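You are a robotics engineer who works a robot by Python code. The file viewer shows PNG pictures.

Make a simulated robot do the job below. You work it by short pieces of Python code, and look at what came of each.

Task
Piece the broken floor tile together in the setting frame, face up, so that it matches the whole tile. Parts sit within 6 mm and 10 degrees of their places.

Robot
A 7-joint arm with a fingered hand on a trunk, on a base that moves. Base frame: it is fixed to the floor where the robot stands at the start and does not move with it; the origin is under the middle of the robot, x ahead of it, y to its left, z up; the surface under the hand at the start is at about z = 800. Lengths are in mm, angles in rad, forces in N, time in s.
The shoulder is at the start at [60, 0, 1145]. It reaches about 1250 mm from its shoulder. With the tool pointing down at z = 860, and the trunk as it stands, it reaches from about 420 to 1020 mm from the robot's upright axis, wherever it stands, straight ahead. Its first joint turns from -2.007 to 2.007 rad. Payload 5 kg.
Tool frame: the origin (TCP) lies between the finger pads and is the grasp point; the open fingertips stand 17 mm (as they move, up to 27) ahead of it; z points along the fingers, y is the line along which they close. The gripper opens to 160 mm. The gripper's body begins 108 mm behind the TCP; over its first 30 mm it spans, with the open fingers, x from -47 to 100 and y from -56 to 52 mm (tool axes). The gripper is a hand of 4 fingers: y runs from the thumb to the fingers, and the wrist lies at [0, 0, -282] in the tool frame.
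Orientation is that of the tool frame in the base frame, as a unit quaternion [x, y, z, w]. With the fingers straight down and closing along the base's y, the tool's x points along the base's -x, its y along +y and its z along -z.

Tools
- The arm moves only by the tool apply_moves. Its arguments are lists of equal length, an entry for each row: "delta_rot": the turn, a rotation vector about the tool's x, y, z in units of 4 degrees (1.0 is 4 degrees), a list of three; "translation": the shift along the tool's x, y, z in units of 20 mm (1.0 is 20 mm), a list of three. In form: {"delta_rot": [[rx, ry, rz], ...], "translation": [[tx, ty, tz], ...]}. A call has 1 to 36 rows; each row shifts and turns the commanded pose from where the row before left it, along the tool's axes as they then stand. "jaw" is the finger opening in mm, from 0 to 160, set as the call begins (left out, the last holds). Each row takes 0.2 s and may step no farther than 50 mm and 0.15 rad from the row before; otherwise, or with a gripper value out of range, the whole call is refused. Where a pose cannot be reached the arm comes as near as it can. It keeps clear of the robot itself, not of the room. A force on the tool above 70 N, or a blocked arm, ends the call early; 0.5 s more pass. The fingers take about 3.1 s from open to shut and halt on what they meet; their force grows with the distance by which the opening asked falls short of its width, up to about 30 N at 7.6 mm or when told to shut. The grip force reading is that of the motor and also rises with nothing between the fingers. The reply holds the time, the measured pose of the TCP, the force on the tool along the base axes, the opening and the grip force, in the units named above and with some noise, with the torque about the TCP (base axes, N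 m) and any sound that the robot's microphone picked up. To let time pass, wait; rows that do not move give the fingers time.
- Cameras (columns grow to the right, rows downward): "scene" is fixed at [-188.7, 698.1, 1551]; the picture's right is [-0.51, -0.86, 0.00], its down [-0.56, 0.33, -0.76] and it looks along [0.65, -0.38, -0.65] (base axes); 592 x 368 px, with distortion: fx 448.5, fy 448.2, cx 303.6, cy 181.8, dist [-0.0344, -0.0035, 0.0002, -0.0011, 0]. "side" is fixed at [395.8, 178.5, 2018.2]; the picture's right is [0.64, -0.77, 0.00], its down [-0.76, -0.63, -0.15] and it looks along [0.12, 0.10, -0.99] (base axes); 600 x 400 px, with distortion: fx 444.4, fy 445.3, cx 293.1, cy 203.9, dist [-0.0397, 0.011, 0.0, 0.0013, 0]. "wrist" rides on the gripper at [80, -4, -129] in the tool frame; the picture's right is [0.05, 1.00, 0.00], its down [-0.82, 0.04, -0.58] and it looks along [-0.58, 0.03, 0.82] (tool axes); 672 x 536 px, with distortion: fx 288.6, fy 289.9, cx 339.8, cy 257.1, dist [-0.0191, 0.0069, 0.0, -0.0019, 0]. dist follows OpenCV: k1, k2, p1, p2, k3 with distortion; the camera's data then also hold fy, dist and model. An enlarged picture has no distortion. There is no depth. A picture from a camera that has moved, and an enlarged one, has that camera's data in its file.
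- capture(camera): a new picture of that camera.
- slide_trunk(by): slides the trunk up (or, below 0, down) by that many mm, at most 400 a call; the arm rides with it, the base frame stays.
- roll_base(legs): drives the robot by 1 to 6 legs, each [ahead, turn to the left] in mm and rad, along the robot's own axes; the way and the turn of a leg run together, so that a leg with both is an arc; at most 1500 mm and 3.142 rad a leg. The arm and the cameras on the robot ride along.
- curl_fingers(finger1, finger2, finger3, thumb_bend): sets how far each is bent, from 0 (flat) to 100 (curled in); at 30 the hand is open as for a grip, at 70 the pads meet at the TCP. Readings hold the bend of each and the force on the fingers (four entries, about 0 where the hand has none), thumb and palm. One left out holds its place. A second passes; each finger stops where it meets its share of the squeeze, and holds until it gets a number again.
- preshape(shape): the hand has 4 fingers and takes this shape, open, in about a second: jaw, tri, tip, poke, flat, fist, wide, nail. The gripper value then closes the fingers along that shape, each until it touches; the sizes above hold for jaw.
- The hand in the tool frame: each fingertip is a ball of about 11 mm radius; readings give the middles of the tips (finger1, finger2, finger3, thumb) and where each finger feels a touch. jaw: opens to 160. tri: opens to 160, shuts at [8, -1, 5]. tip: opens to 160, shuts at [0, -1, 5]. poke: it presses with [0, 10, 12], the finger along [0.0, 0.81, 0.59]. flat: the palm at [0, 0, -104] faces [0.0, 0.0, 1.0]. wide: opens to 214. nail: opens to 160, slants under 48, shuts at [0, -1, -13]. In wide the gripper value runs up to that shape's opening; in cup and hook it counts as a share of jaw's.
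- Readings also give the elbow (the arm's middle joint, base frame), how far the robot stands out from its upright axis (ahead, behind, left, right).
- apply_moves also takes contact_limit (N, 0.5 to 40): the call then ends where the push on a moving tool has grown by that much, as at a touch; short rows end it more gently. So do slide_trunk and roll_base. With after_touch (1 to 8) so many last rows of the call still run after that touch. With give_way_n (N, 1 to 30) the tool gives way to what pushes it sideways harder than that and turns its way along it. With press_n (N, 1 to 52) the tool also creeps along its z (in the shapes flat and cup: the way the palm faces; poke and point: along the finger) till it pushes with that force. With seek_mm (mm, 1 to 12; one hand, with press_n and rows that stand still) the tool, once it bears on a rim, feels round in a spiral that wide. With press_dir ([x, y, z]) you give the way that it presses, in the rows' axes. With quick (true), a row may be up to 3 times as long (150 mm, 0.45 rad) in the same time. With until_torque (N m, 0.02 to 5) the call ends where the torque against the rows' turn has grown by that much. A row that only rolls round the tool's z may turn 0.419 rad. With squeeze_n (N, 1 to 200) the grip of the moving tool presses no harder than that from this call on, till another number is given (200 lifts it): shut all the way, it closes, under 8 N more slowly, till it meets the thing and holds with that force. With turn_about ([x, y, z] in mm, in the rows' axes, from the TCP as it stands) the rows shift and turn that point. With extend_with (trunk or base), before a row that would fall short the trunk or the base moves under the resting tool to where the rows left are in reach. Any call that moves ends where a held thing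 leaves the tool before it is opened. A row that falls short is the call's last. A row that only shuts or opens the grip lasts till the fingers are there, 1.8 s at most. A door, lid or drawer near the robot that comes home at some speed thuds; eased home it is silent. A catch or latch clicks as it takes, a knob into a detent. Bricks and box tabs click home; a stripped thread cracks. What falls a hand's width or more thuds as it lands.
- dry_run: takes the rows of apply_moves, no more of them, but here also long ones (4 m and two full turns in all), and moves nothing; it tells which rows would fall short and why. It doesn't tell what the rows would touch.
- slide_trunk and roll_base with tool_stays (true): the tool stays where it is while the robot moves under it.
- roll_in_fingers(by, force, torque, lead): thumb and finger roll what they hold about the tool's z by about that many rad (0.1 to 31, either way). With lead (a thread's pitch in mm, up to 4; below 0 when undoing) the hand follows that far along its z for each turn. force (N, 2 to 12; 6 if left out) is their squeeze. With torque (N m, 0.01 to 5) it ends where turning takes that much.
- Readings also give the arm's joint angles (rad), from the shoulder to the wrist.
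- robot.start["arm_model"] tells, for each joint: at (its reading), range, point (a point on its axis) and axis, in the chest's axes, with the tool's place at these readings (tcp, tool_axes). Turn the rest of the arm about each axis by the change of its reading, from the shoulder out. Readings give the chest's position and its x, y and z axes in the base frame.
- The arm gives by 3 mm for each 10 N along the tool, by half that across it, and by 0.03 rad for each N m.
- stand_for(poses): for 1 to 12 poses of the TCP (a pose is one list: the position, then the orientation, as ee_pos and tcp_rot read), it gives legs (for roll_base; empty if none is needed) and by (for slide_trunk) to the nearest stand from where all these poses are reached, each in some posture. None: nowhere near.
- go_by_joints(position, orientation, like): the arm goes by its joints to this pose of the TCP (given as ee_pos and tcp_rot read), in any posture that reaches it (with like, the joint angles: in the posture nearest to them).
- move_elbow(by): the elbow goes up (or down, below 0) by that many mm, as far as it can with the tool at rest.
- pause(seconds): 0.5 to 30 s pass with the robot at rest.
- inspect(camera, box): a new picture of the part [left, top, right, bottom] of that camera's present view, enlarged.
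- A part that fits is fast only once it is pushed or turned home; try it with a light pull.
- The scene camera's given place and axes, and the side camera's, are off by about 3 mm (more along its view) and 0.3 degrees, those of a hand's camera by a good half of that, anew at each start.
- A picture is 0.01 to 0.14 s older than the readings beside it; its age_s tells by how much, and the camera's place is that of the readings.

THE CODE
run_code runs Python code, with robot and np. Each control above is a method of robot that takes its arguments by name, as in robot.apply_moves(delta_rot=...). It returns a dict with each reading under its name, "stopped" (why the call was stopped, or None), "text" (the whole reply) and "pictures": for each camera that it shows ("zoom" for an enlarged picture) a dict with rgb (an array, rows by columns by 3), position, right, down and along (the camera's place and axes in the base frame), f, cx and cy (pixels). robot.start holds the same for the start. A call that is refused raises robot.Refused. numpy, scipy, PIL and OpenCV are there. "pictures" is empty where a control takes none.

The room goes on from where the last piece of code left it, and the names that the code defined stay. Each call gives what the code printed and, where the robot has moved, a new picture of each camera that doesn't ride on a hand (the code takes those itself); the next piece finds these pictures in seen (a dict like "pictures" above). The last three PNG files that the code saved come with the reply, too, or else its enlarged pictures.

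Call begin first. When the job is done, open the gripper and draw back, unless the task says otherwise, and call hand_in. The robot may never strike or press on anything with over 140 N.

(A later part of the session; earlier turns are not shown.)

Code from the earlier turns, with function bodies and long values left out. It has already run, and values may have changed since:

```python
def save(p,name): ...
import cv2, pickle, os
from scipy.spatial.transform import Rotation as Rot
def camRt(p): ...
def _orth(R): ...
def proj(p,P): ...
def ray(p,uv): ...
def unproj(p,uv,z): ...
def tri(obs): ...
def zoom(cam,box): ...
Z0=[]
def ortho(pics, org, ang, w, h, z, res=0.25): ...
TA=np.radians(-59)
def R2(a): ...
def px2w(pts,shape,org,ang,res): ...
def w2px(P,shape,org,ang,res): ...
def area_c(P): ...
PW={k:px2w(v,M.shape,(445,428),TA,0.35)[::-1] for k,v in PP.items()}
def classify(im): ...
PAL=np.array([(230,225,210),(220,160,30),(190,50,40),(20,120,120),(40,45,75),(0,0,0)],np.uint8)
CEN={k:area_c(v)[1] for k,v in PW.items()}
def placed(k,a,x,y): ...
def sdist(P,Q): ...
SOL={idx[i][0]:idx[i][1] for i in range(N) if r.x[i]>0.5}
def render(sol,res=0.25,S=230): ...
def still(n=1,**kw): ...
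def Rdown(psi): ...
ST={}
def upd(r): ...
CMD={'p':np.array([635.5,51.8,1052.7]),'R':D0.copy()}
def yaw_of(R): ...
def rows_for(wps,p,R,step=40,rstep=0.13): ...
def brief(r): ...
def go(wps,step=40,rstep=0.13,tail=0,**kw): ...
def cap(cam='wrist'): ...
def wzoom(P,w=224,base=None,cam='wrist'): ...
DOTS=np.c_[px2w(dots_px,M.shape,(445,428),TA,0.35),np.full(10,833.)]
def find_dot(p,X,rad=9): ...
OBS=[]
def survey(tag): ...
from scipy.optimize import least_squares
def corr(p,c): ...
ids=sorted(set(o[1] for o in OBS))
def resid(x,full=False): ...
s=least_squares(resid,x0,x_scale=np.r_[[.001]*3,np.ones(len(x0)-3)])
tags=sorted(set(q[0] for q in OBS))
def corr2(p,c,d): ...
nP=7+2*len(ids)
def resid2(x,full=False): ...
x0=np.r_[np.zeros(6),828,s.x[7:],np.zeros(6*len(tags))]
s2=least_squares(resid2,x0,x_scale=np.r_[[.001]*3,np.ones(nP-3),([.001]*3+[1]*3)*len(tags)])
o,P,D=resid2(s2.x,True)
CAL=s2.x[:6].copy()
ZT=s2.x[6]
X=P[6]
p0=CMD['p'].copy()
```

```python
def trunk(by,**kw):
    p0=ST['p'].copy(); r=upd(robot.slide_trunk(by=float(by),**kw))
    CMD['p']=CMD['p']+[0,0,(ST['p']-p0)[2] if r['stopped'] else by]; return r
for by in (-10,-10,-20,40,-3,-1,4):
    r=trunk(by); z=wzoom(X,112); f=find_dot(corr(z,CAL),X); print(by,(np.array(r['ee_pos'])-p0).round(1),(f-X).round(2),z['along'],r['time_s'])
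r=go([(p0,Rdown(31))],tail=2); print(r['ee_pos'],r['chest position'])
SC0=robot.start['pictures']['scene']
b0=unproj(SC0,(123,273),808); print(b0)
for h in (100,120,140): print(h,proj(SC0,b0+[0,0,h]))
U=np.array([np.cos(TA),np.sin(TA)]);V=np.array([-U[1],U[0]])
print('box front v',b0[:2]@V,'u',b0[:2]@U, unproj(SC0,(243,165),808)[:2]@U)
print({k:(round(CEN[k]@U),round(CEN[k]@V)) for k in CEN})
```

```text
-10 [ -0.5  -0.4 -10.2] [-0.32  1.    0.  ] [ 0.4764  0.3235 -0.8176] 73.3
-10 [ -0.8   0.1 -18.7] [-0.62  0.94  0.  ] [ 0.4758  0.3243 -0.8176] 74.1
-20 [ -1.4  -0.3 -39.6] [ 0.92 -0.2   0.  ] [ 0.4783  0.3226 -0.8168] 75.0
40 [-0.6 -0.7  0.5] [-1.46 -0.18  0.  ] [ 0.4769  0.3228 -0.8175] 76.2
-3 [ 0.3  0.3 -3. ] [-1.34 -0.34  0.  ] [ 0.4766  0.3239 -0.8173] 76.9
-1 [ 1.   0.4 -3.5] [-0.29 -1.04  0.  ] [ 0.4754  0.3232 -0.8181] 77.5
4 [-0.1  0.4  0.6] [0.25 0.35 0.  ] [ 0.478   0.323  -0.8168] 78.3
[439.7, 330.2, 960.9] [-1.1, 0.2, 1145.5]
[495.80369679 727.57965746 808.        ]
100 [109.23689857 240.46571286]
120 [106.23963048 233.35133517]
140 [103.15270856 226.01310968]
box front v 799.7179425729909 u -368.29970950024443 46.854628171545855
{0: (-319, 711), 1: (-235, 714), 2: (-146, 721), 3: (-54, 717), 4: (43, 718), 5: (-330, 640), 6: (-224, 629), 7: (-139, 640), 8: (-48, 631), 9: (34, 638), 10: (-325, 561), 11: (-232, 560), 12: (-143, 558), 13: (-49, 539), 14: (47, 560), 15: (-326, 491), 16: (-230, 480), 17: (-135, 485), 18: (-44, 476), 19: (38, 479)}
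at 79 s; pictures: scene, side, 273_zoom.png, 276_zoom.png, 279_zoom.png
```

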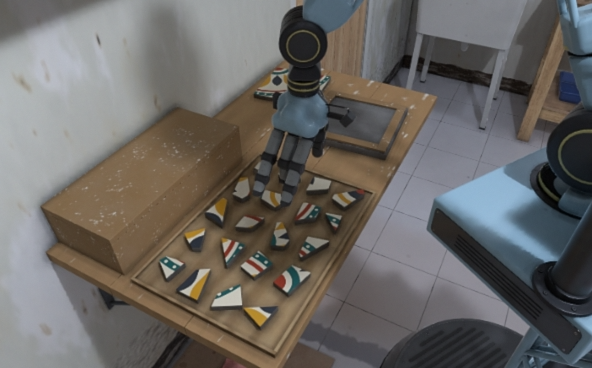

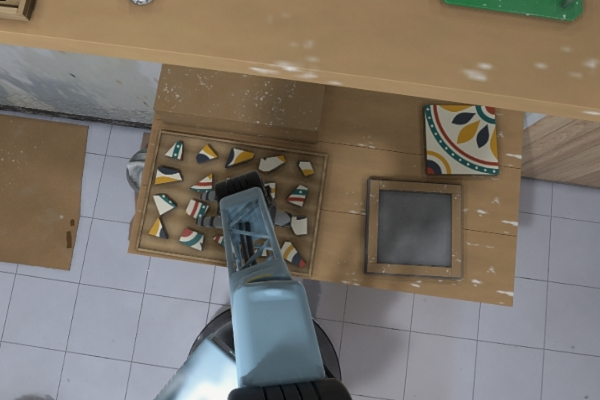

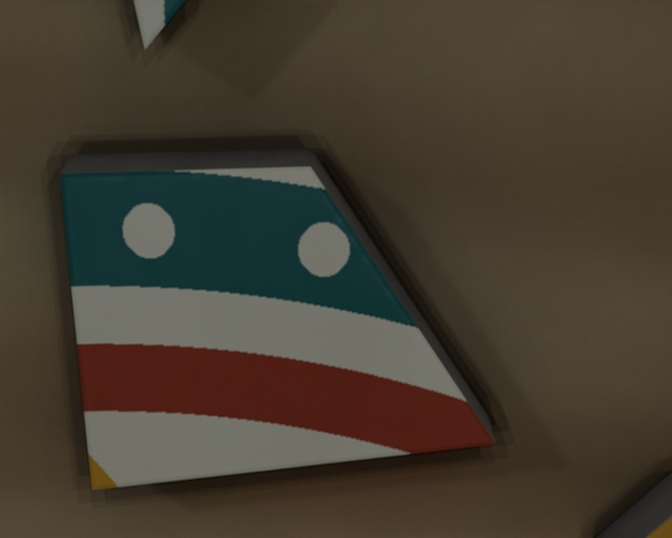

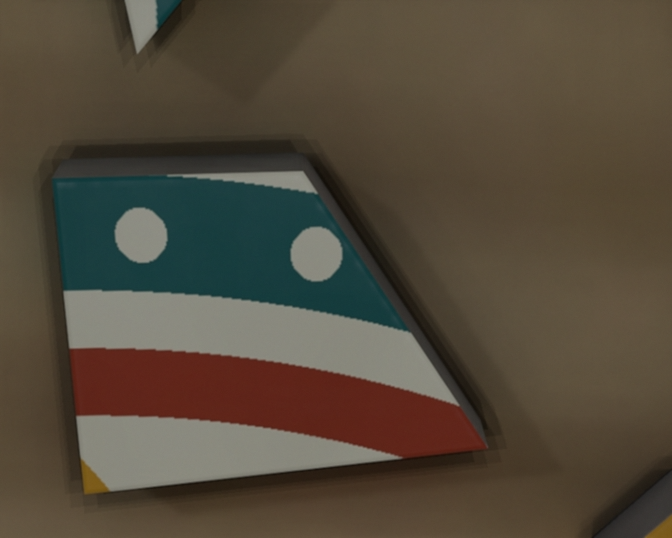

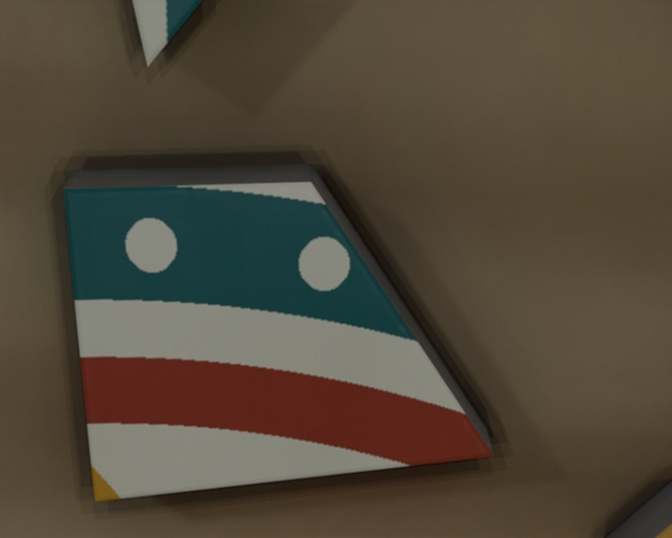

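```python
def uvz(u,v,z): return np.r_[u*U+v*V,z]
Rt60=Rdown(31)@Rot.from_euler('y',-55,degrees=True).as_matrix(); print(Rt60[:,2])
wps=[(uvz(200,560,1030),Rdown(31)),(uvz(250,590,1080),Rt60)]
W,T,_,_=rows_for(wps,CMD['p'],CMD['R']); print(robot.dry_run(delta_rot=W,translation=T)['text'])
save(zoom('scene',[0,0,200,124]),'a.png')
```

```text
[ 0.70215035  0.42189449 -0.57357644]
every row is in reach
fingertips at the last pose, as now bent (base frame): [[545.0, 179.0, 1065.0], [607.0, 143.0, 1077.0], [574.0, 198.0, 1114.0], [669.0, 36.0, 1078.0]]
at 79 s; pictures: scene, side, a.png
```

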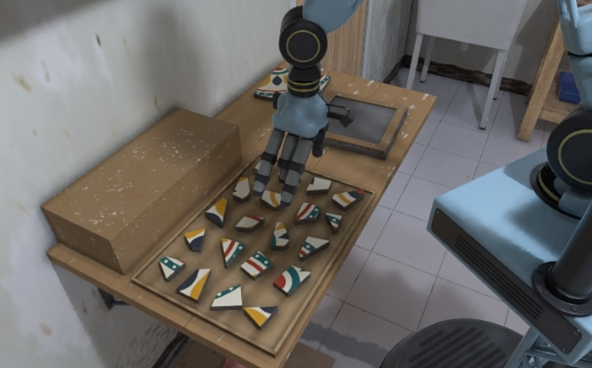

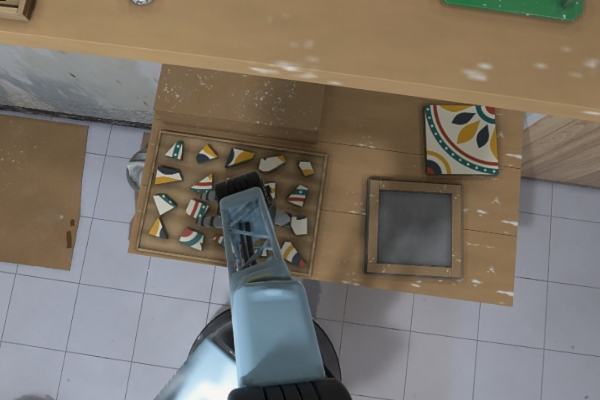

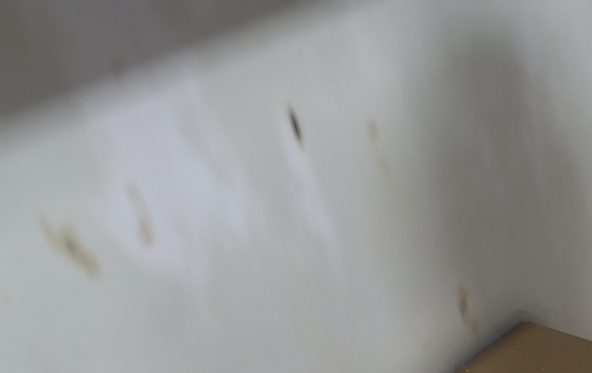

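```python
r=go(wps,tail=2); print(brief(r),r['elbow'],r['joint angles']); b=cap(); save(b,'a.png'); print(b['position'],b['along'])
```

```text
{'p': [634.7, 88.0, 1079.5], 'yaw': 30.5, 'F': [-0.2, -0.1, -0.3], 'op': 100.6, 'g': 0.1, 'st': None} [186.4, -282.6, 1536.9] [1.292, 0.656, 1.442, 2.492, 0.265, -0.309, -2.573]
[ 505.1    8.4 1087. ] [0.8433 0.5373 0.0047]
at 84 s; pictures: scene, side, a.png
```

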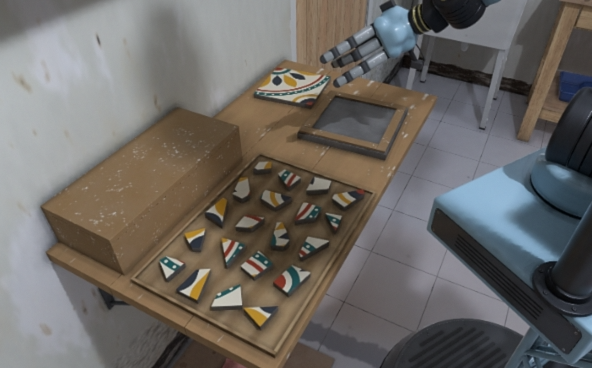

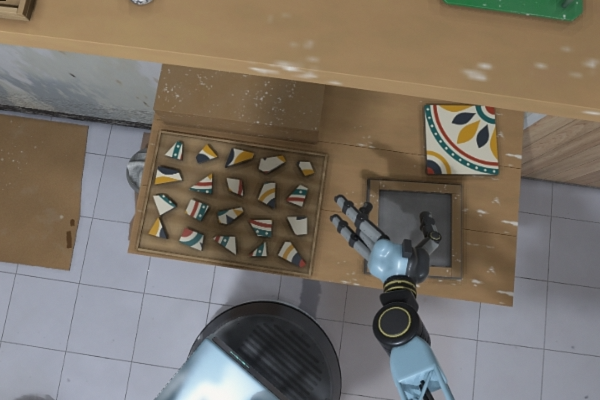

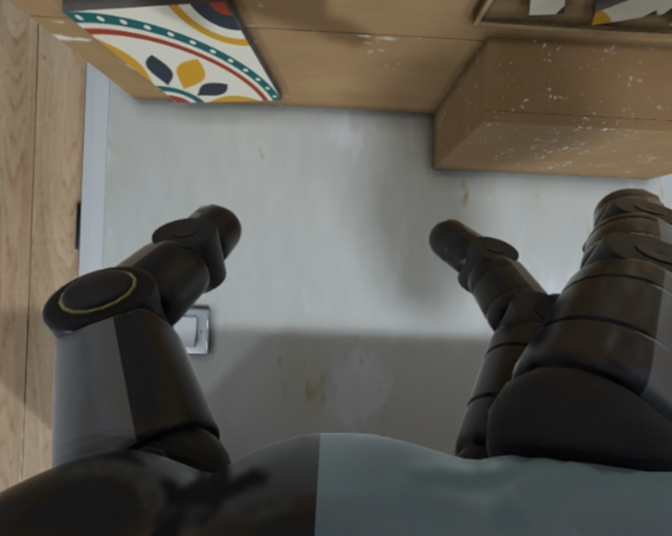

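```python
r=go([(uvz(250,590,1030),Rdown(31))],tail=2); print(brief(r),r['elbow'],r['joint angles'])
FC0=px2w([(470,488)],(971,971),(700,0),np.radians(-53),0.35)[0]; print(FC0,FC0@U,FC0@V)
FV=[]
def fullview():
    b=cap(); out=[]
    for (x,y) in [(60,0),(240,0),(400,0),(60,130),(240,130),(400,130)]:
        out.append(zoom('wrist',[x,y,x+224,y+178]))
    return b,out
for off,z,y in [((0,0),980,31),((0,0),980,-50),((0,0),980,-140),((0,0),980,120),((0,0),980,36)]:
    if y==120: go([(np.r_[FC0,980],Rdown(0))])
    r=go([(np.r_[FC0+off,z],Rdown(y))],tail=2); print(brief(r),r['joint angles']); FV.append(fullview())
save(FV[-1][0],'a.png')
FA0=np.radians(-54)
save(np.hstack([ortho([corr(p,CAL) for p in FV[i][1]],FC0,FA0,290,290,832,0.35) for i in (4,2)]),'b.png')
```

```text
{'p': [634.4, 88.0, 1031.1], 'yaw': 30.9, 'F': [0.6, -0.6, 0.8], 'op': 100.6, 'g': 0.1, 'st': None} [284.0, -34.5, 1593.4] [0.225, 0.393, 0.457, 1.967, -0.232, 0.831, -1.752]
[696.00190384   3.56093065] 355.4151673727855 598.4240880691867
{'p': [694.6, 1.6, 976.7], 'yaw': 31.0, 'F': [-0.5, 0.7, 0.7], 'op': 100.6, 'g': 0.1, 'st': None} [0.328, 0.548, 0.428, 1.859, -0.307, 0.799, -1.85]
{'p': [695.9, 1.8, 980.9], 'yaw': -50.3, 'F': [1.0, 0.2, 0.1], 'op': 100.6, 'g': 0.0, 'st': None} [0.073, 0.51, 0.094, 1.854, -0.061, 0.778, -0.639]
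{'p': [694.3, 3.4, 979.8], 'yaw': -140.1, 'F': [-0.6, -0.1, 0.6], 'op': 100.6, 'g': 0.1, 'st': None} [-0.218, 0.522, -0.276, 1.855, 0.197, 0.789, 0.712]
{'p': [694.7, 2.3, 978.9], 'yaw': 120.1, 'F': [-0.1, -0.3, 0.5], 'op': 100.6, 'g': 0.1, 'st': None} [0.74, 0.777, 1.038, 1.855, -0.799, 0.995, -3.014]
{'p': [695.2, 2.2, 978.8], 'yaw': 35.9, 'F': [0.6, 0.2, 0.5], 'op': 100.6, 'g': 0.1, 'st': None} [0.564, 0.634, 0.752, 1.857, -0.555, 0.869, -1.735]
at 105 s; pictures: scene, side, a.png, b.png
```

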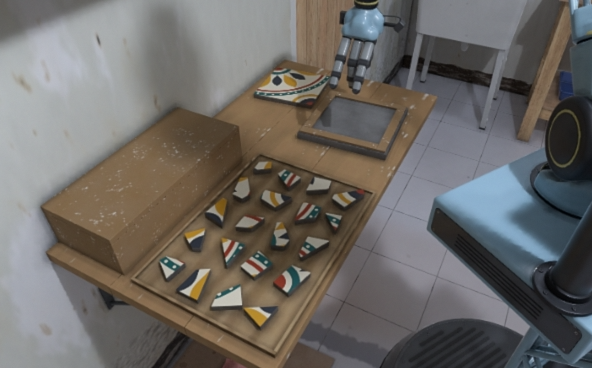

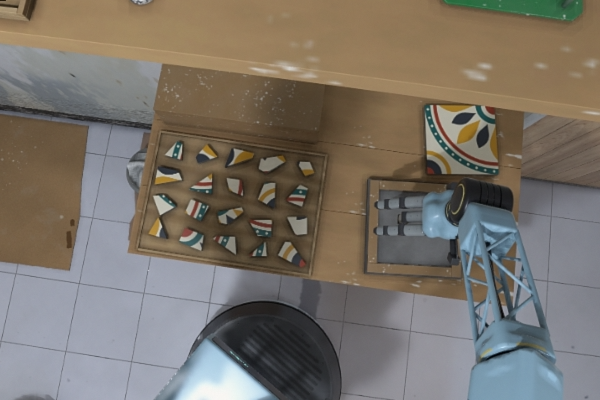

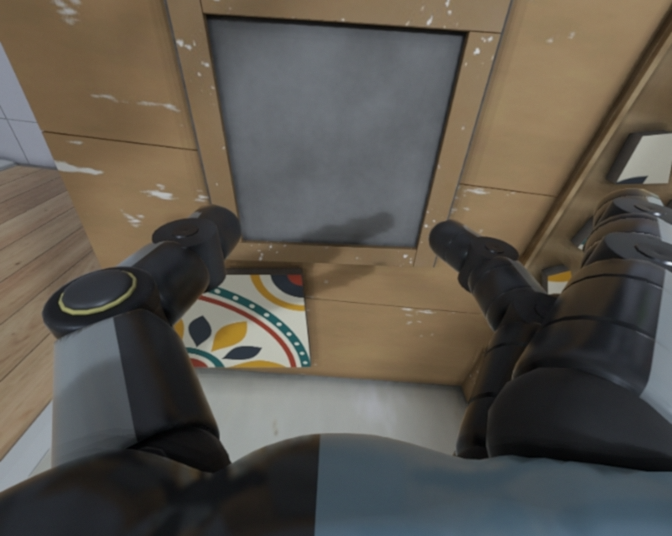

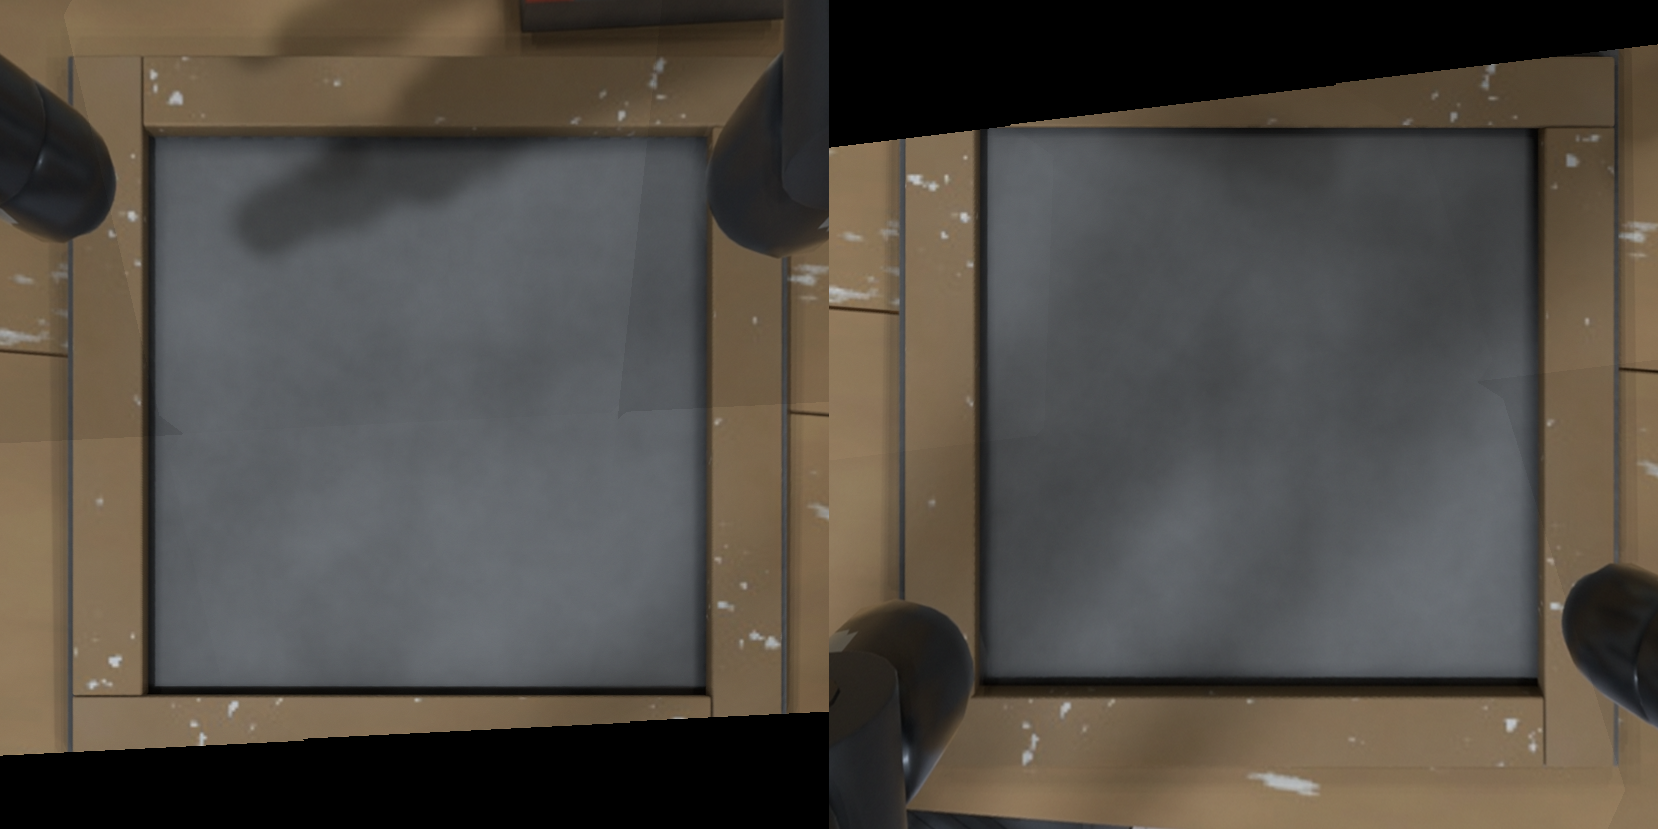

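```python
SH=np.array([0.8,-1.7])
PV={}
r=go([(uvz(100,600,980),Rdown(31))])
for (u,v,ks) in [(0,590,[13,14,18,19]),(-180,590,[11,12,16,17]),(-320,590,[10,15]),(-320,745,[0,5]),(-180,745,[1,2,6,7]),(0,745,[3,4,8,9])]:
    r=go([(uvz(u,v,980),Rdown(31))],tail=3); print(brief(r),r['elbow'])
    if r['stopped']: break
    b=cap()
    for k in ks: PV[k]=corr(wzoom(np.r_[CEN[k]+SH,ZT],126,b),CAL)
r=go([(uvz(0,590,980),Rdown(31))],tail=1)
ims=[]
for k in range(20):
    im=ortho([PV[k]],CEN[k]+SH,TA,96,96,ZT,0.3).copy()
    cv2.polylines(im,[np.round(w2px(PW[k]+SH,im.shape,CEN[k]+SH,TA,0.3)*16).astype(np.int32)],True,(255,0,255),1,shift=4); ims.append(im)
save(np.vstack([np.hstack(ims[i*5:i*5+5]) for i in range(4)]),'a.png')
```

```text
{'p': [504.2, 300.7, 980.1], 'yaw': 31.1, 'F': [0.6, -0.1, 0.1], 'op': 100.6, 'g': 0.2, 'st': None} [318.8, 15.9, 1572.9]
{'p': [409.8, 457.3, 979.3], 'yaw': 31.1, 'F': [0.0, 0.5, 0.3], 'op': 100.6, 'g': 0.1, 'st': None} [319.3, 111.6, 1558.1]
{'p': [337.7, 578.5, 980.6], 'yaw': 31.1, 'F': [-0.2, -0.5, -0.6], 'op': 100.6, 'g': 0.0, 'st': None} [316.4, 197.1, 1525.0]
{'p': [472.9, 658.5, 980.8], 'yaw': 31.1, 'F': [-0.7, -0.5, -0.1], 'op': 100.6, 'g': 0.1, 'st': None} [375.6, 245.4, 1446.1]
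{'p': [546.5, 535.2, 981.9], 'yaw': 31.1, 'F': [-0.6, 0.2, -0.2], 'op': 100.6, 'g': 0.0, 'st': None} [395.6, 155.1, 1481.0]
{'p': [638.3, 380.7, 978.3], 'yaw': 31.1, 'F': [-0.4, -0.6, -0.1], 'op': 100.6, 'g': 0.1, 'st': None} [411.0, 55.9, 1500.1]
at 118 s; pictures: scene, side, a.png
```

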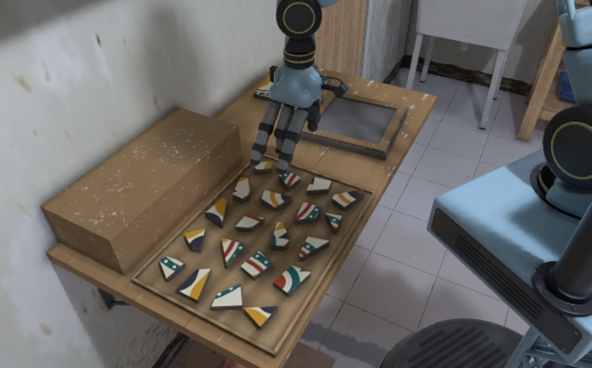

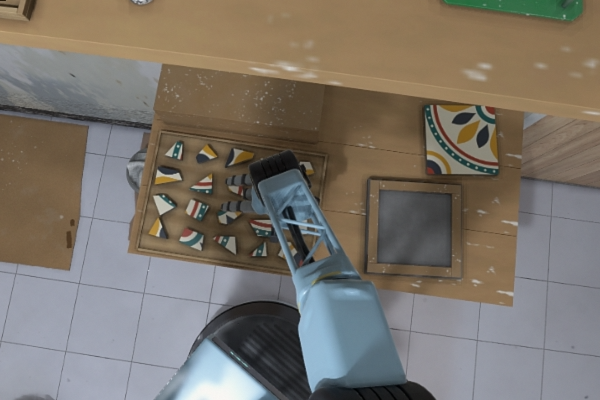

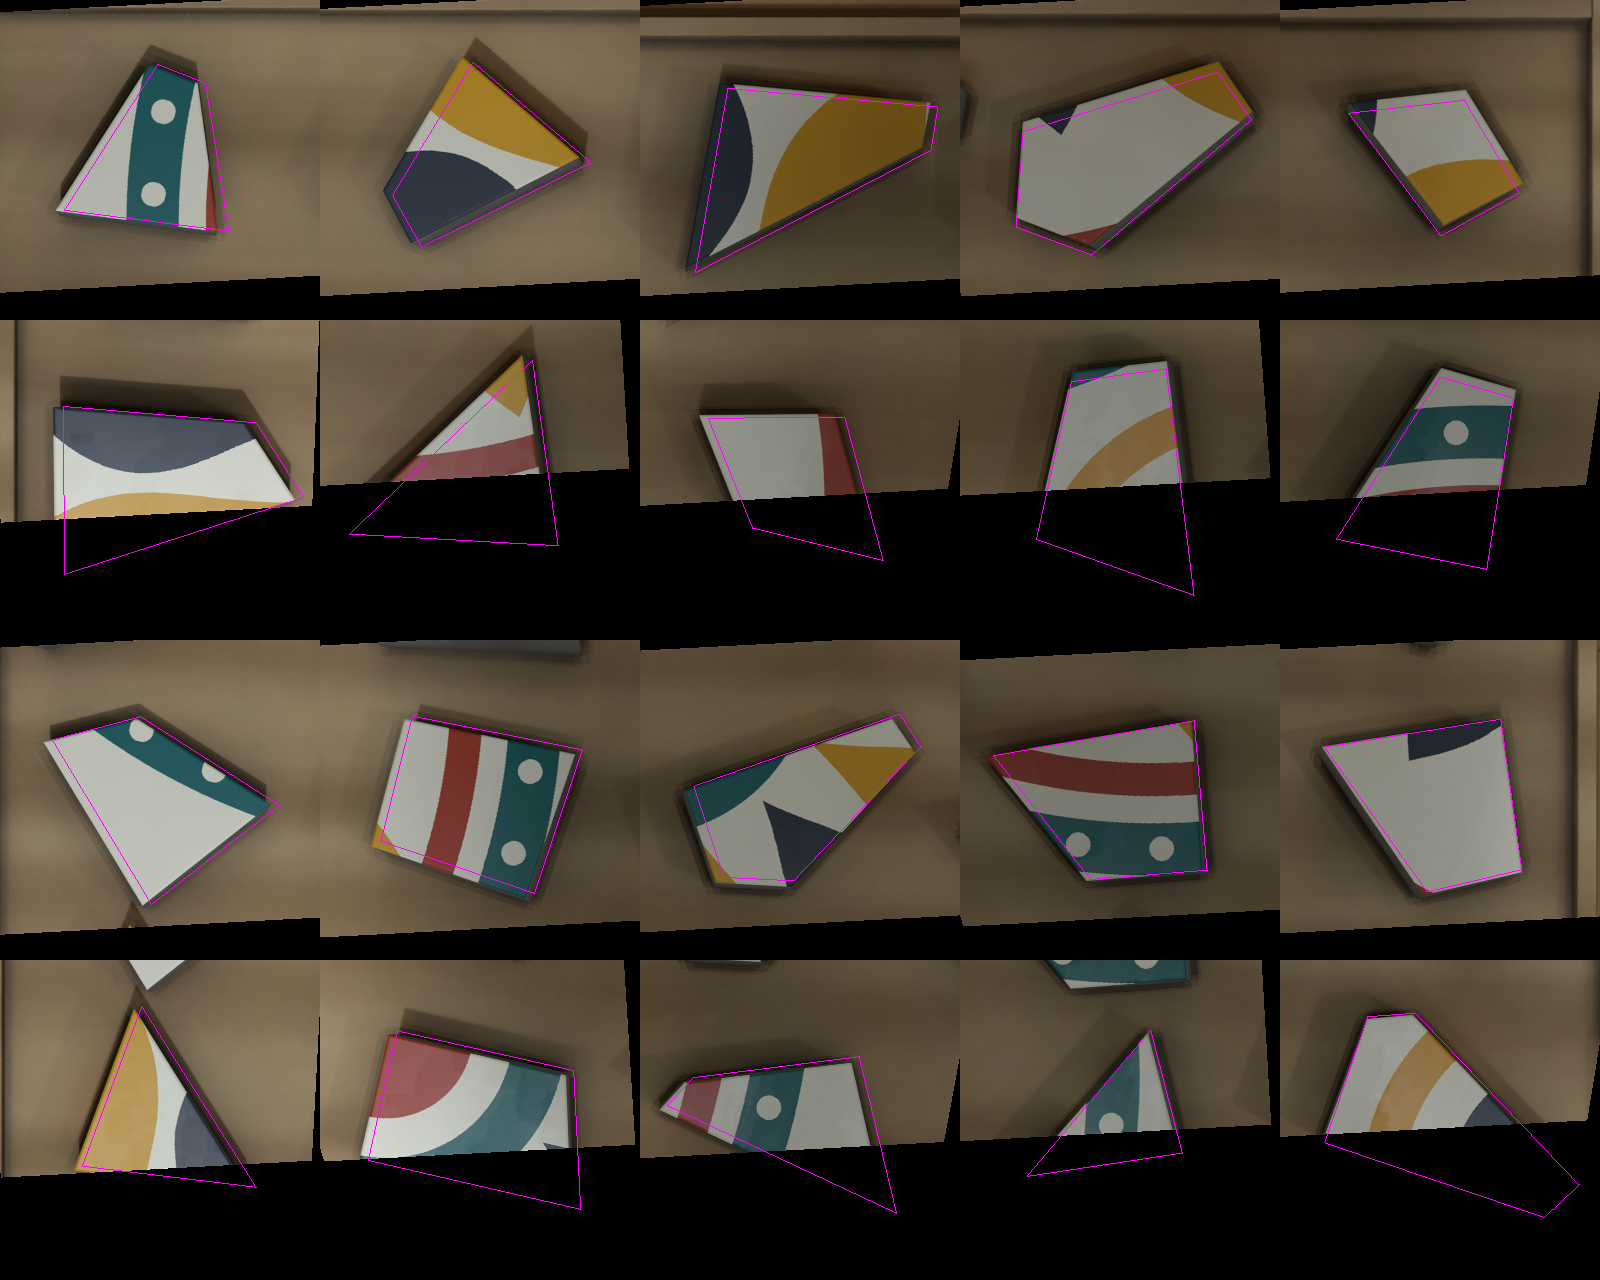

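```python
for (u,v,ks) in [(0,505,[18,19]),(-180,505,[16,17]),(-320,510,[15]),(-320,660,[5]),(-180,660,[6,7]),(0,660,[8,9])]:
    r=go([(uvz(u,v,980),Rdown(31))],tail=3); print(brief(r),r['elbow'])
    if r['stopped']: break
    b=cap()
    for k in ks: PV[k]=corr(wzoom(np.r_[CEN[k]+SH,ZT],126,b),CAL)
def bilin(im,xy):
    xy=np.asarray(xy,np.float32); sh=xy.shape[:-1]
    a=xy.reshape(-1,2); n=len(a); w=1024; pad=(-n)%w
    a=np.vstack([a,np.zeros((pad,2),np.float32)]).reshape(-1,w,2)
    o=cv2.remap(im,a[...,0],a[...,1],cv2.INTER_LINEAR,borderMode=cv2.BORDER_CONSTANT,borderValue=(np.nan,)*3)
    return o.reshape(-1,*im.shape[2:])[:n].reshape(sh+im.shape[2:])
def fimg(p):
    if '_f' not in p: p['_f']=np.asarray(p['rgb']).astype(np.float32)
    return p['_f']
def samp(p,P): return bilin(fimg(p),proj(p,P))
def refine_poly(p,poly,z,rng):
    lines=[]
    for i in range(len(poly)):
        a,b=poly[i],poly[(i+1)%len(poly)]; L=np.linalg.norm(b-a); t=(b-a)/L; n=np.array([t[1],-t[0]])
        s=np.linspace(min(2.5,L*.25),L-min(2.5,L*.25),int(L*2)); d=np.arange(-rng-1,rng+1.001,0.05)
        Q=a+s[:,None,None]*t+d[None,:,None]*n
        C=samp(p,np.dstack([Q,np.full(Q.shape[:2],z)]))
        C=cv2.GaussianBlur(C,(0,0),1.5)
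        g=np.linalg.norm(C[:,6:]-C[:,:-6],axis=-1); dd=d[3:-3]
        g[:,(abs(dd)>rng)]=0; g=np.nan_to_num(g)
        j=g.argmax(1); w=g.max(1); e=dd[j]
        best=None; rs=np.random.RandomState(0)
        for _ in range(200):
            i1,i2=rs.choice(len(s),2,replace=False)
            if abs(s[i1]-s[i2])<L*0.2: continue
            m=(e[i2]-e[i1])/(s[i2]-s[i1]); r_=e-(e[i1]+m*(s-s[i1])); sc=(np.minimum(w,100)*(abs(r_)<0.15)).sum()*(abs(m)<0.08)
            if best is None or sc>best[0]: best=(sc,abs(r_)<0.15)
        co=np.polyfit(s[best[1]],e[best[1]],1,w=np.sqrt(w[best[1]]))
        lines.append((a+co[1]*n,t+co[0]*n,best[1].mean()))
    out=[]
    for i in range(len(poly)):
        (p1,d1,_),(p2,d2,_)=lines[i-1],lines[i]; k=np.linalg.solve(np.c_[d1,-d2],p2-p1); out.append(p1+k[0]*d1)
    return np.array(out),[round(l[2],2) for l in lines]
PW2={};ims=[]
for k in range(20):
    c=CEN[k]; r0=0.25
    t=ortho(Z0,c,0,100,100,833,r0); m=np.zeros(t.shape[:2],np.uint8); cv2.fillPoly(m,[np.round(w2px(PW[k],t.shape,c,0,r0)).astype(np.int32)],1); m=cv2.dilate(m,np.ones((7,7),np.uint8))
    im=ortho([PV[k]],c+SH,0,116,116,ZT,r0)
    s_=cv2.matchTemplate(im,t,cv2.TM_CCOEFF_NORMED,mask=np.dstack([m]*3)); s_=np.nan_to_num(s_,posinf=0); iy,ix=np.unravel_index(s_.argmax(),s_.shape)
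    sh=SH+np.array([ix-32,-(iy-32)])*r0
    q,inl=refine_poly(PV[k],PW[k]+sh,ZT,0.9); q,inl=refine_poly(PV[k],q,ZT,0.5); PW2[k]=q
    print(k,sh.round(1),inl,abs(q-PW[k]-sh).max().round(2))
    im=ortho([PV[k]],c+sh,TA,96,96,ZT,0.25).copy(); im=np.clip(im*1.4,0,255).astype(np.uint8)
    cv2.polylines(im,[np.round(w2px(q,im.shape,c+sh,TA,0.25)*16).astype(np.int32)],True,(255,0,255),1,shift=4); ims.append(im)
save(np.vstack([np.hstack(ims[i*5:i*5+5]) for i in range(4)]),'a.png')
```

```text
{'p': [431.5, 259.0, 980.4], 'yaw': 31.1, 'F': [0.1, -0.2, 0.2], 'op': 100.6, 'g': 0.0, 'st': None} [252.7, 3.5, 1607.4]
{'p': [339.2, 416.0, 980.6], 'yaw': 31.1, 'F': [-0.8, -0.7, -0.3], 'op': 100.6, 'g': 0.1, 'st': None} [272.9, 93.3, 1588.1]
{'p': [270.9, 537.2, 979.8], 'yaw': 31.1, 'F': [0.0, 0.7, -0.6], 'op': 100.6, 'g': 0.0, 'st': None} [284.8, 179.0, 1555.7]
{'p': [402.4, 612.2, 982.5], 'yaw': 31.1, 'F': [0.6, 0.2, 0.0], 'op': 100.6, 'g': 0.0, 'st': None} [348.8, 211.8, 1493.9]
{'p': [472.1, 493.1, 982.0], 'yaw': 31.1, 'F': [0.1, 0.9, 0.1], 'op': 100.6, 'g': 0.0, 'st': None} [361.6, 124.1, 1522.3]
{'p': [563.9, 339.4, 979.2], 'yaw': 31.1, 'F': [-0.3, -0.4, -0.5], 'op': 100.6, 'g': 0.0, 'st': None} [367.0, 27.6, 1542.7]
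0 [-0.7  0.1] [np.float64(1.0), np.float64(0.8), np.float64(1.0), np.float64(1.0)] 1.02
1 [0.6 1. ] [np.float64(1.0), np.float64(0.98), np.float64(1.0), np.float64(1.0)] 1.08
2 [0.6 0.8] [np.float64(0.99), np.float64(1.0), np.float64(0.98), np.float64(1.0)] 0.72
3 [ 3.3 -0.4] [np.float64(0.98), np.float64(0.97), np.float64(1.0), np.float64(0.96), np.float64(1.0)] 0.76
4 [ 3.6 -1. ] [np.float64(1.0), np.float64(1.0), np.float64(1.0), np.float64(0.98)] 0.81
5 [-0.2 -0.4] [np.float64(1.0), np.float64(1.0), np.float64(0.89), np.float64(0.99)] 1.12
6 [0.8 0.1] [np.float64(0.94), np.float64(1.0), np.float64(1.0)] 0.98
7 [ 0.8 -0.2] [np.float64(1.0), np.float64(1.0), np.float64(1.0), np.float64(1.0)] 0.43
8 [ 1.3 -1.2] [np.float64(1.0), np.float64(0.99), np.float64(0.89), np.float64(1.0)] 1.25
9 [ 1.8 -2. ] [np.float64(1.0), np.float64(1.0), np.float64(1.0), np.float64(1.0)] 1.32
10 [-1.  -0.7] [np.float64(0.94), np.float64(1.0), np.float64(1.0), np.float64(1.0)] 1.16
11 [-1.4 -0.4] [np.float64(1.0), np.float64(0.95), np.float64(1.0), np.float64(1.0)] 0.68
12 [-1.7 -0.7] [np.float64(1.0), np.float64(0.83), np.float64(1.0), np.float64(1.0), np.float64(1.0)] 1.49
13 [-0.2 -1.2] [np.float64(0.91), np.float64(1.0), np.float64(1.0), np.float64(1.0)] 1.61
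14 [ 0.1 -1.7] [np.float64(1.0), np.float64(1.0), np.float64(0.75), np.float64(0.97)] 1.08
15 [-0.2 -1.2] [np.float64(1.0), np.float64(0.93), np.float64(1.0)] 0.52
16 [-0.7 -0.4] [np.float64(1.0), np.float64(0.92), np.float64(1.0), np.float64(1.0)] 0.66
17 [-1.  -0.7] [np.float64(1.0), np.float64(1.0), np.float64(1.0), np.float64(1.0)] 0.5
18 [ 1.  -0.2] [np.float64(0.99), np.float64(1.0), np.float64(0.98)] 1.15
19 [ 1.3 -0.4] [np.float64(0.99), np.float64(1.0), np.float64(0.93), np.float64(1.0), np.float64(1.0)] 0.51
at 127 s; pictures: scene, side, a.png
```

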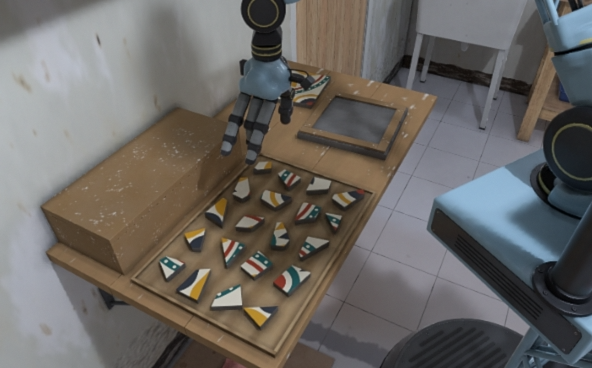

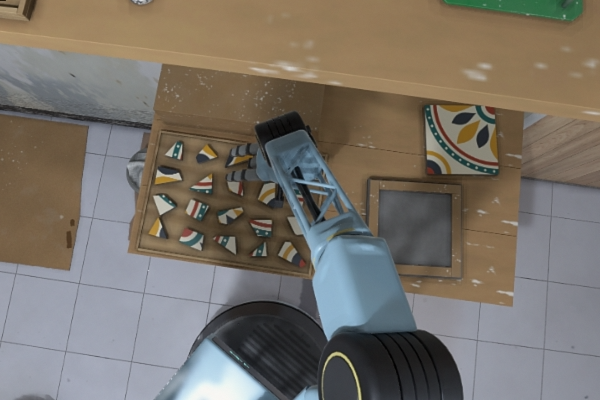

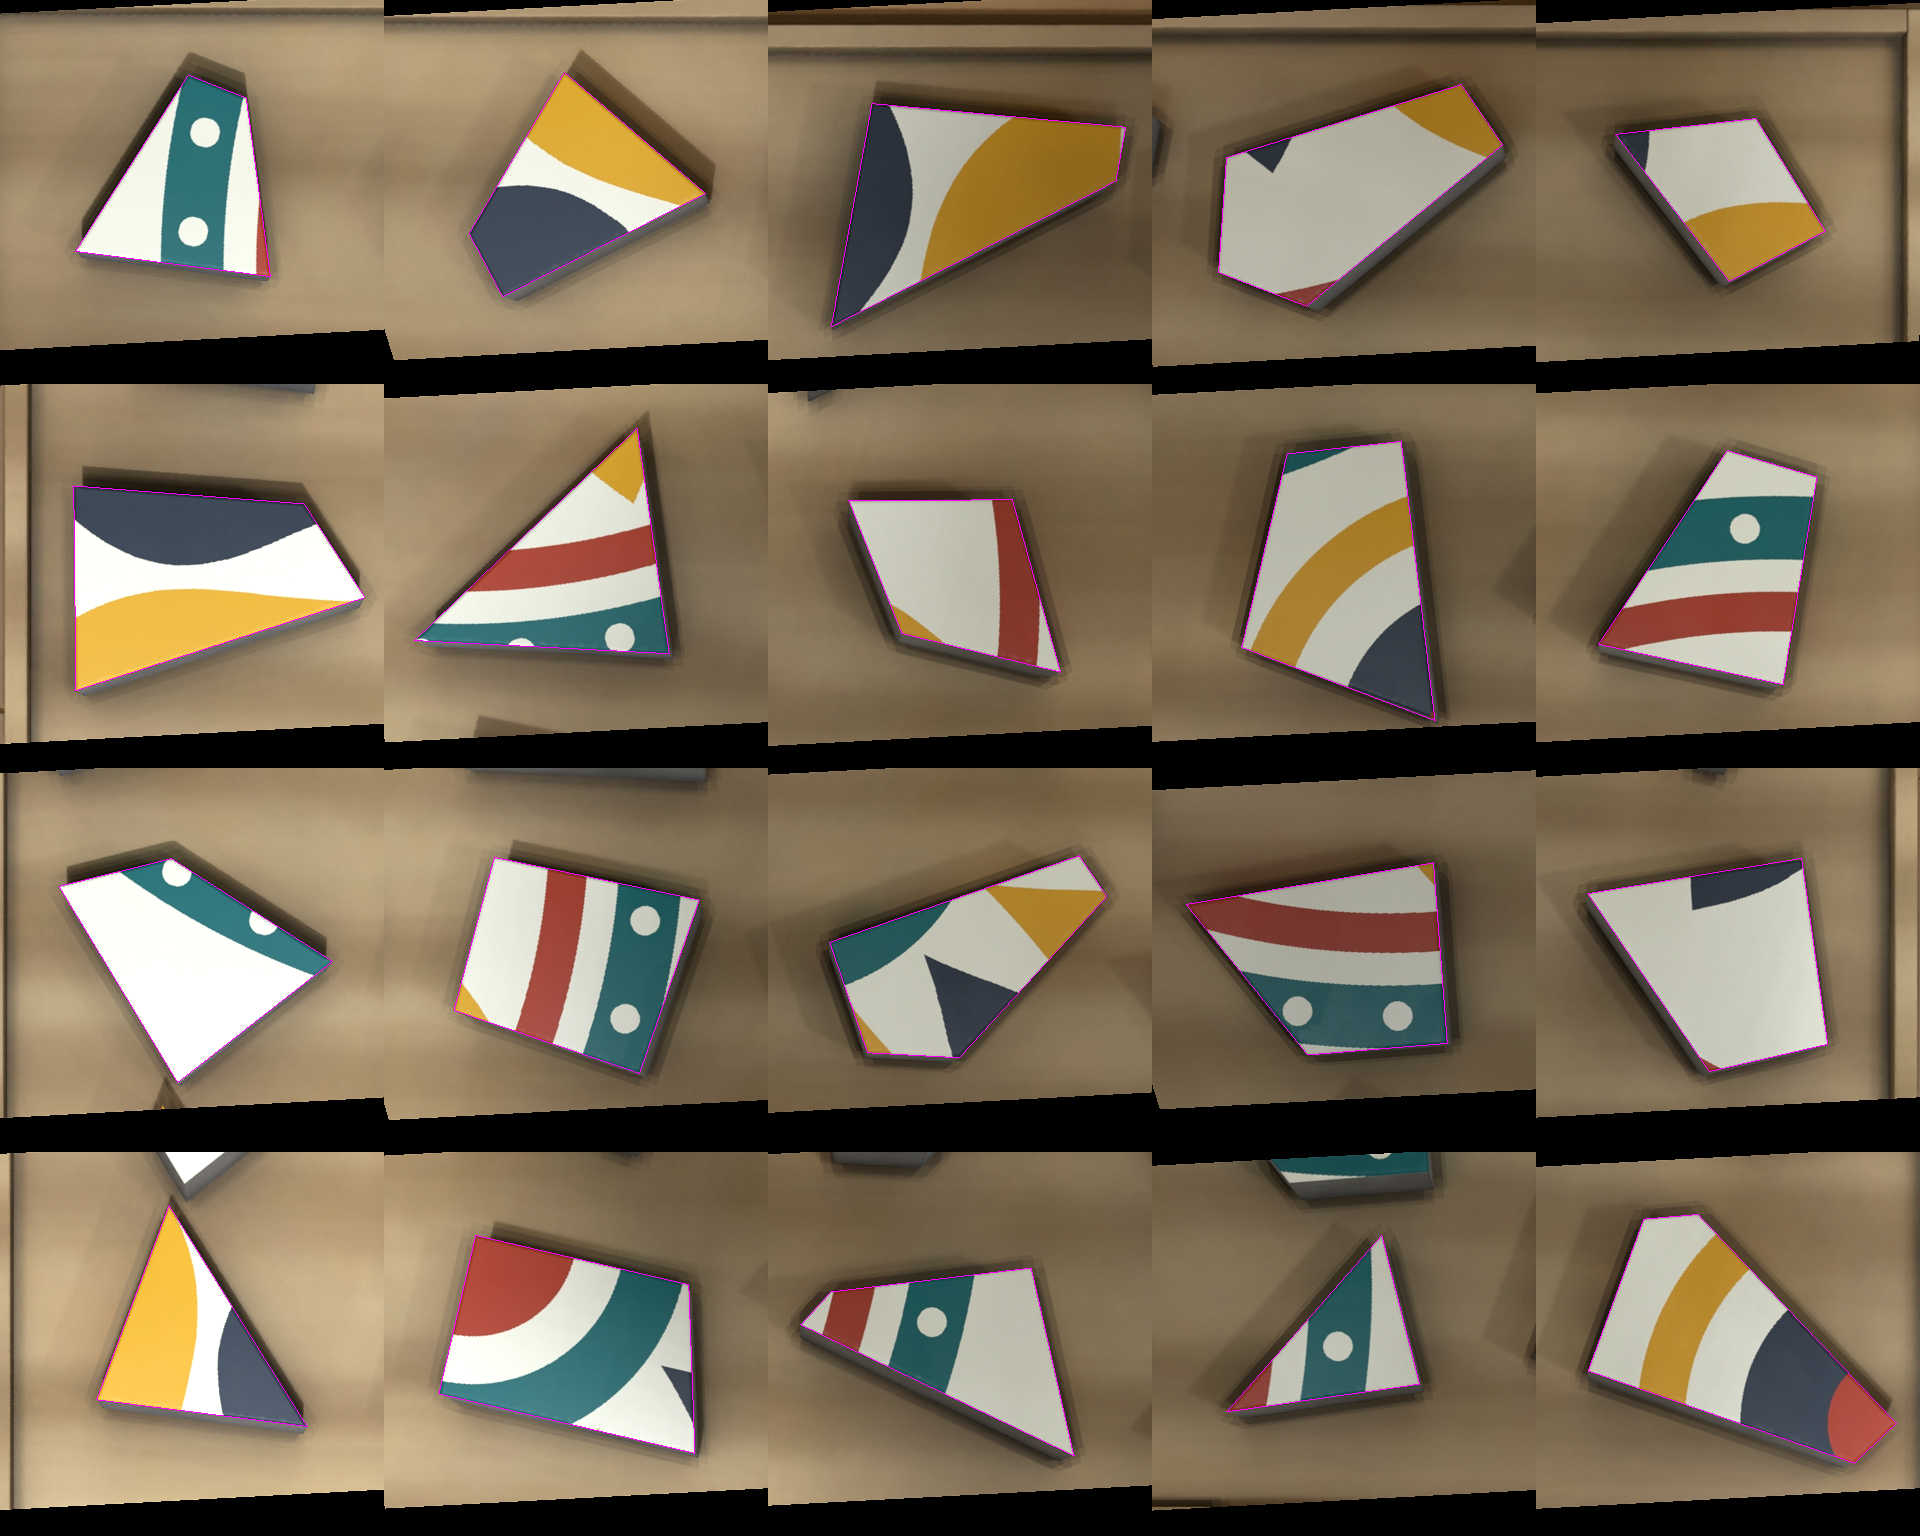

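```python
C2={k:area_c(PW2[k])[1] for k in PW2}; L2={k:PW2[k]-C2[k] for k in PW2}
x0=np.array([[np.radians(SOL[k][1]),SOL[k][2],SOL[k][3]] for k in range(20)])
def lay(x): return {k:L2[k]@R2(x[k,0]).T+x[k,1:] for k in range(20)}
def edges(P):
    E=np.roll(P,-1,0)-P; L=np.linalg.norm(E,axis=1); T=E/L[:,None]; return T,np.c_[T[:,1],-T[:,0]],L
Ly=lay(x0); pairs=[];outer=[]
for k in range(20):
    T,N,L=edges(Ly[k])
    for i in range(len(L)):
        a,b=Ly[k][i],Ly[k][(i+1)%len(L)]
        if abs(N[i]).max()>0.995 and (a@N[i])>95: outer.append((k,i,np.round(N[i]))); continue
        for m in range(k+1,20):
            T2,N2,L_=edges(Ly[m])
            for j in range(len(L_)):
                c,d=Ly[m][j],Ly[m][(j+1)%len(L_)]
                if N[i]@N2[j]<-0.995:
                    s0,s1=max(0,(d-a)@T[i]),min(L[i],(c-a)@T[i])
                    if s1-s0>3 and abs((a+T[i]*(s0+s1)/2-c)@N2[j])<4.5: pairs.append((k,i,m,j,s0,s1))
def rl(v):
    x=v[:60].reshape(20,3); g,h=v[60:]; Ly=lay(x); E={k:edges(Ly[k]) for k in Ly}; o=[]
    for k,i,m,j,s0,s1 in pairs:
        for s_ in (s0,s1): o.append((Ly[k][i]+E[k][0][i]*s_-Ly[m][j])@E[m][1][j]-g)
    for k,i,n in outer:
        for q in (i,(i+1)%len(Ly[k])): o.append(Ly[k][q]@n-h)
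    return np.array(o)
s3=least_squares(rl,np.r_[x0.ravel(),1.4,98]); xs=s3.x[:60].reshape(20,3)
print(len(pairs),len(outer),'gap,half',s3.x[60:],'rms',rl(s3.x).std(),abs(rl(s3.x)).max(),'change',abs(xs-x0).max(0))
TILE=lay(xs); TC={k:xs[k,1:].copy() for k in range(20)}; POLY={k:TILE[k]-TC[k] for k in TILE}
POSE={k:np.r_[C2[k],-xs[k,0]] for k in range(20)}   # world x,y,theta of local frame
def wpts(pose,Q): return np.asarray(Q)@R2(pose[2]).T+pose[:2]
COL=np.array([(165,165,152),(150,108,28),(120,50,40),(28,78,78),(40,44,56)],np.float32)
MODEL={};TEX={};ims=[]
for k in range(20):
    r0=0.1; im=ortho([PV[k]],POSE[k][:2],POSE[k][2],110,110,ZT,r0); f=im.astype(np.float32)
    m=np.zeros(im.shape[:2],np.uint8); cv2.fillPoly(m,[np.round(w2px(POLY[k],im.shape,(0,0),0,r0)*16).astype(np.int32)],1,shift=4)
    me=cv2.erode(m,cv2.getStructuringElement(cv2.MORPH_ELLIPSE,(11,11)))>0
    wl=np.percentile(f[me][:,2],90)/152
    cl=np.linalg.norm(cv2.GaussianBlur(f,(0,0),1)[:,:,None]/wl-COL,axis=-1).argmin(-1).astype(np.uint8)
    cl=cv2.medianBlur(cl,9)
    # drop thin transition bands
    ok=np.zeros(cl.shape,bool)
    for j in range(5): ok|=cv2.morphologyEx(((cl==j)&me).astype(np.uint8),cv2.MORPH_OPEN,np.ones((6,6),np.uint8))>0
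    from scipy.ndimage import distance_transform_edt as edt
    ii=edt(~ok,return_distances=False,return_indices=True); cl=cl[ii[0],ii[1]]
    TEX[k]=(cl[::2,::2].copy(),m[::2,::2].copy())
    def clat(Q):
        q=np.round(w2px(Q,im.shape,(0,0),0,r0)).astype(int); return cl[q[...,1],q[...,0]]
    E=[]
    T,N,L=edges(POLY[k])
    for i in range(len(L)):
        for s_ in np.arange(1.2,L[i]-1.0,0.8):
            p=POLY[k][i]+T[i]*s_; cs=clat(np.array([p-N[i]*d+T[i]*e for d in (0.3,0.9) for e in (-.5,.5)]))
            if (cs==cs[0]).all() and sdist(POLY[k],(p-N[i]*1.0)[None])[0]<-0.8: E.append((*p,*N[i],cs[0],5))
    for j in range(1,5):
        bl=cv2.GaussianBlur((cl==j).astype(np.float32),(0,0),4); gy,gx_=np.gradient(bl)
        for c in cv2.findContours((cl==j).astype(np.uint8),cv2.RETR_LIST,cv2.CHAIN_APPROX_NONE)[0]:
            for (u,v) in c[::8,0]:
                p=px2w((u,v),im.shape,(0,0),0,r0)
                if sdist(POLY[k],p[None])[0]>-1.2: continue
                n=np.array([-gx_[v,u],gy[v,u]]); n/=np.linalg.norm(n)+1e-9; p=p+n*0.05
                ci,co=clat(p-n*0.8),clat(p+n*0.8)
                if ci==j and co!=j and (co==0 or co>j):
                    d=np.arange(-0.8,0.81,0.05); pr=bilin(f,w2px(p+d[:,None]*n,im.shape,(0,0),0,r0))@(COL[ci]-COL[co])
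                    fr=np.clip((pr-pr[-4:].mean())/(pr[:4].mean()-pr[-4:].mean()),0,1); e=fr.sum()*0.05-0.825
                    if abs(e)<0.4: E.append((*(p+n*e),*n,ci,co))
    MODEL[k]=np.array(E)
    v=PAL[np.where(m>0,cl,5)][::3,::3].copy()
    for e in E:
        q=w2px(np.array(e[:2]),im.shape,(0,0),0,r0)/3; cv2.circle(v,(int(q[0]),int(q[1])),1,(0,255,0) if e[5]==5 else (255,0,255),-1)
    ims.append(v)
save(np.vstack([np.hstack(ims[i*5:i*5+5]) for i in range(4)]),'a.png')
pickle.dump(dict(POLY=POLY,TC=TC,POSE=POSE,MODEL=MODEL,TEX=TEX,CAL=CAL,ZT=ZT),open('models.pkl','wb'))
```

```text
43 18 gap,half [ 1.38636723 99.20648648] rms 0.05194740932350692 0.21455310825307095 change [0.01601018 1.23594164 1.20134572]
at 127 s; pictures: a.png
```

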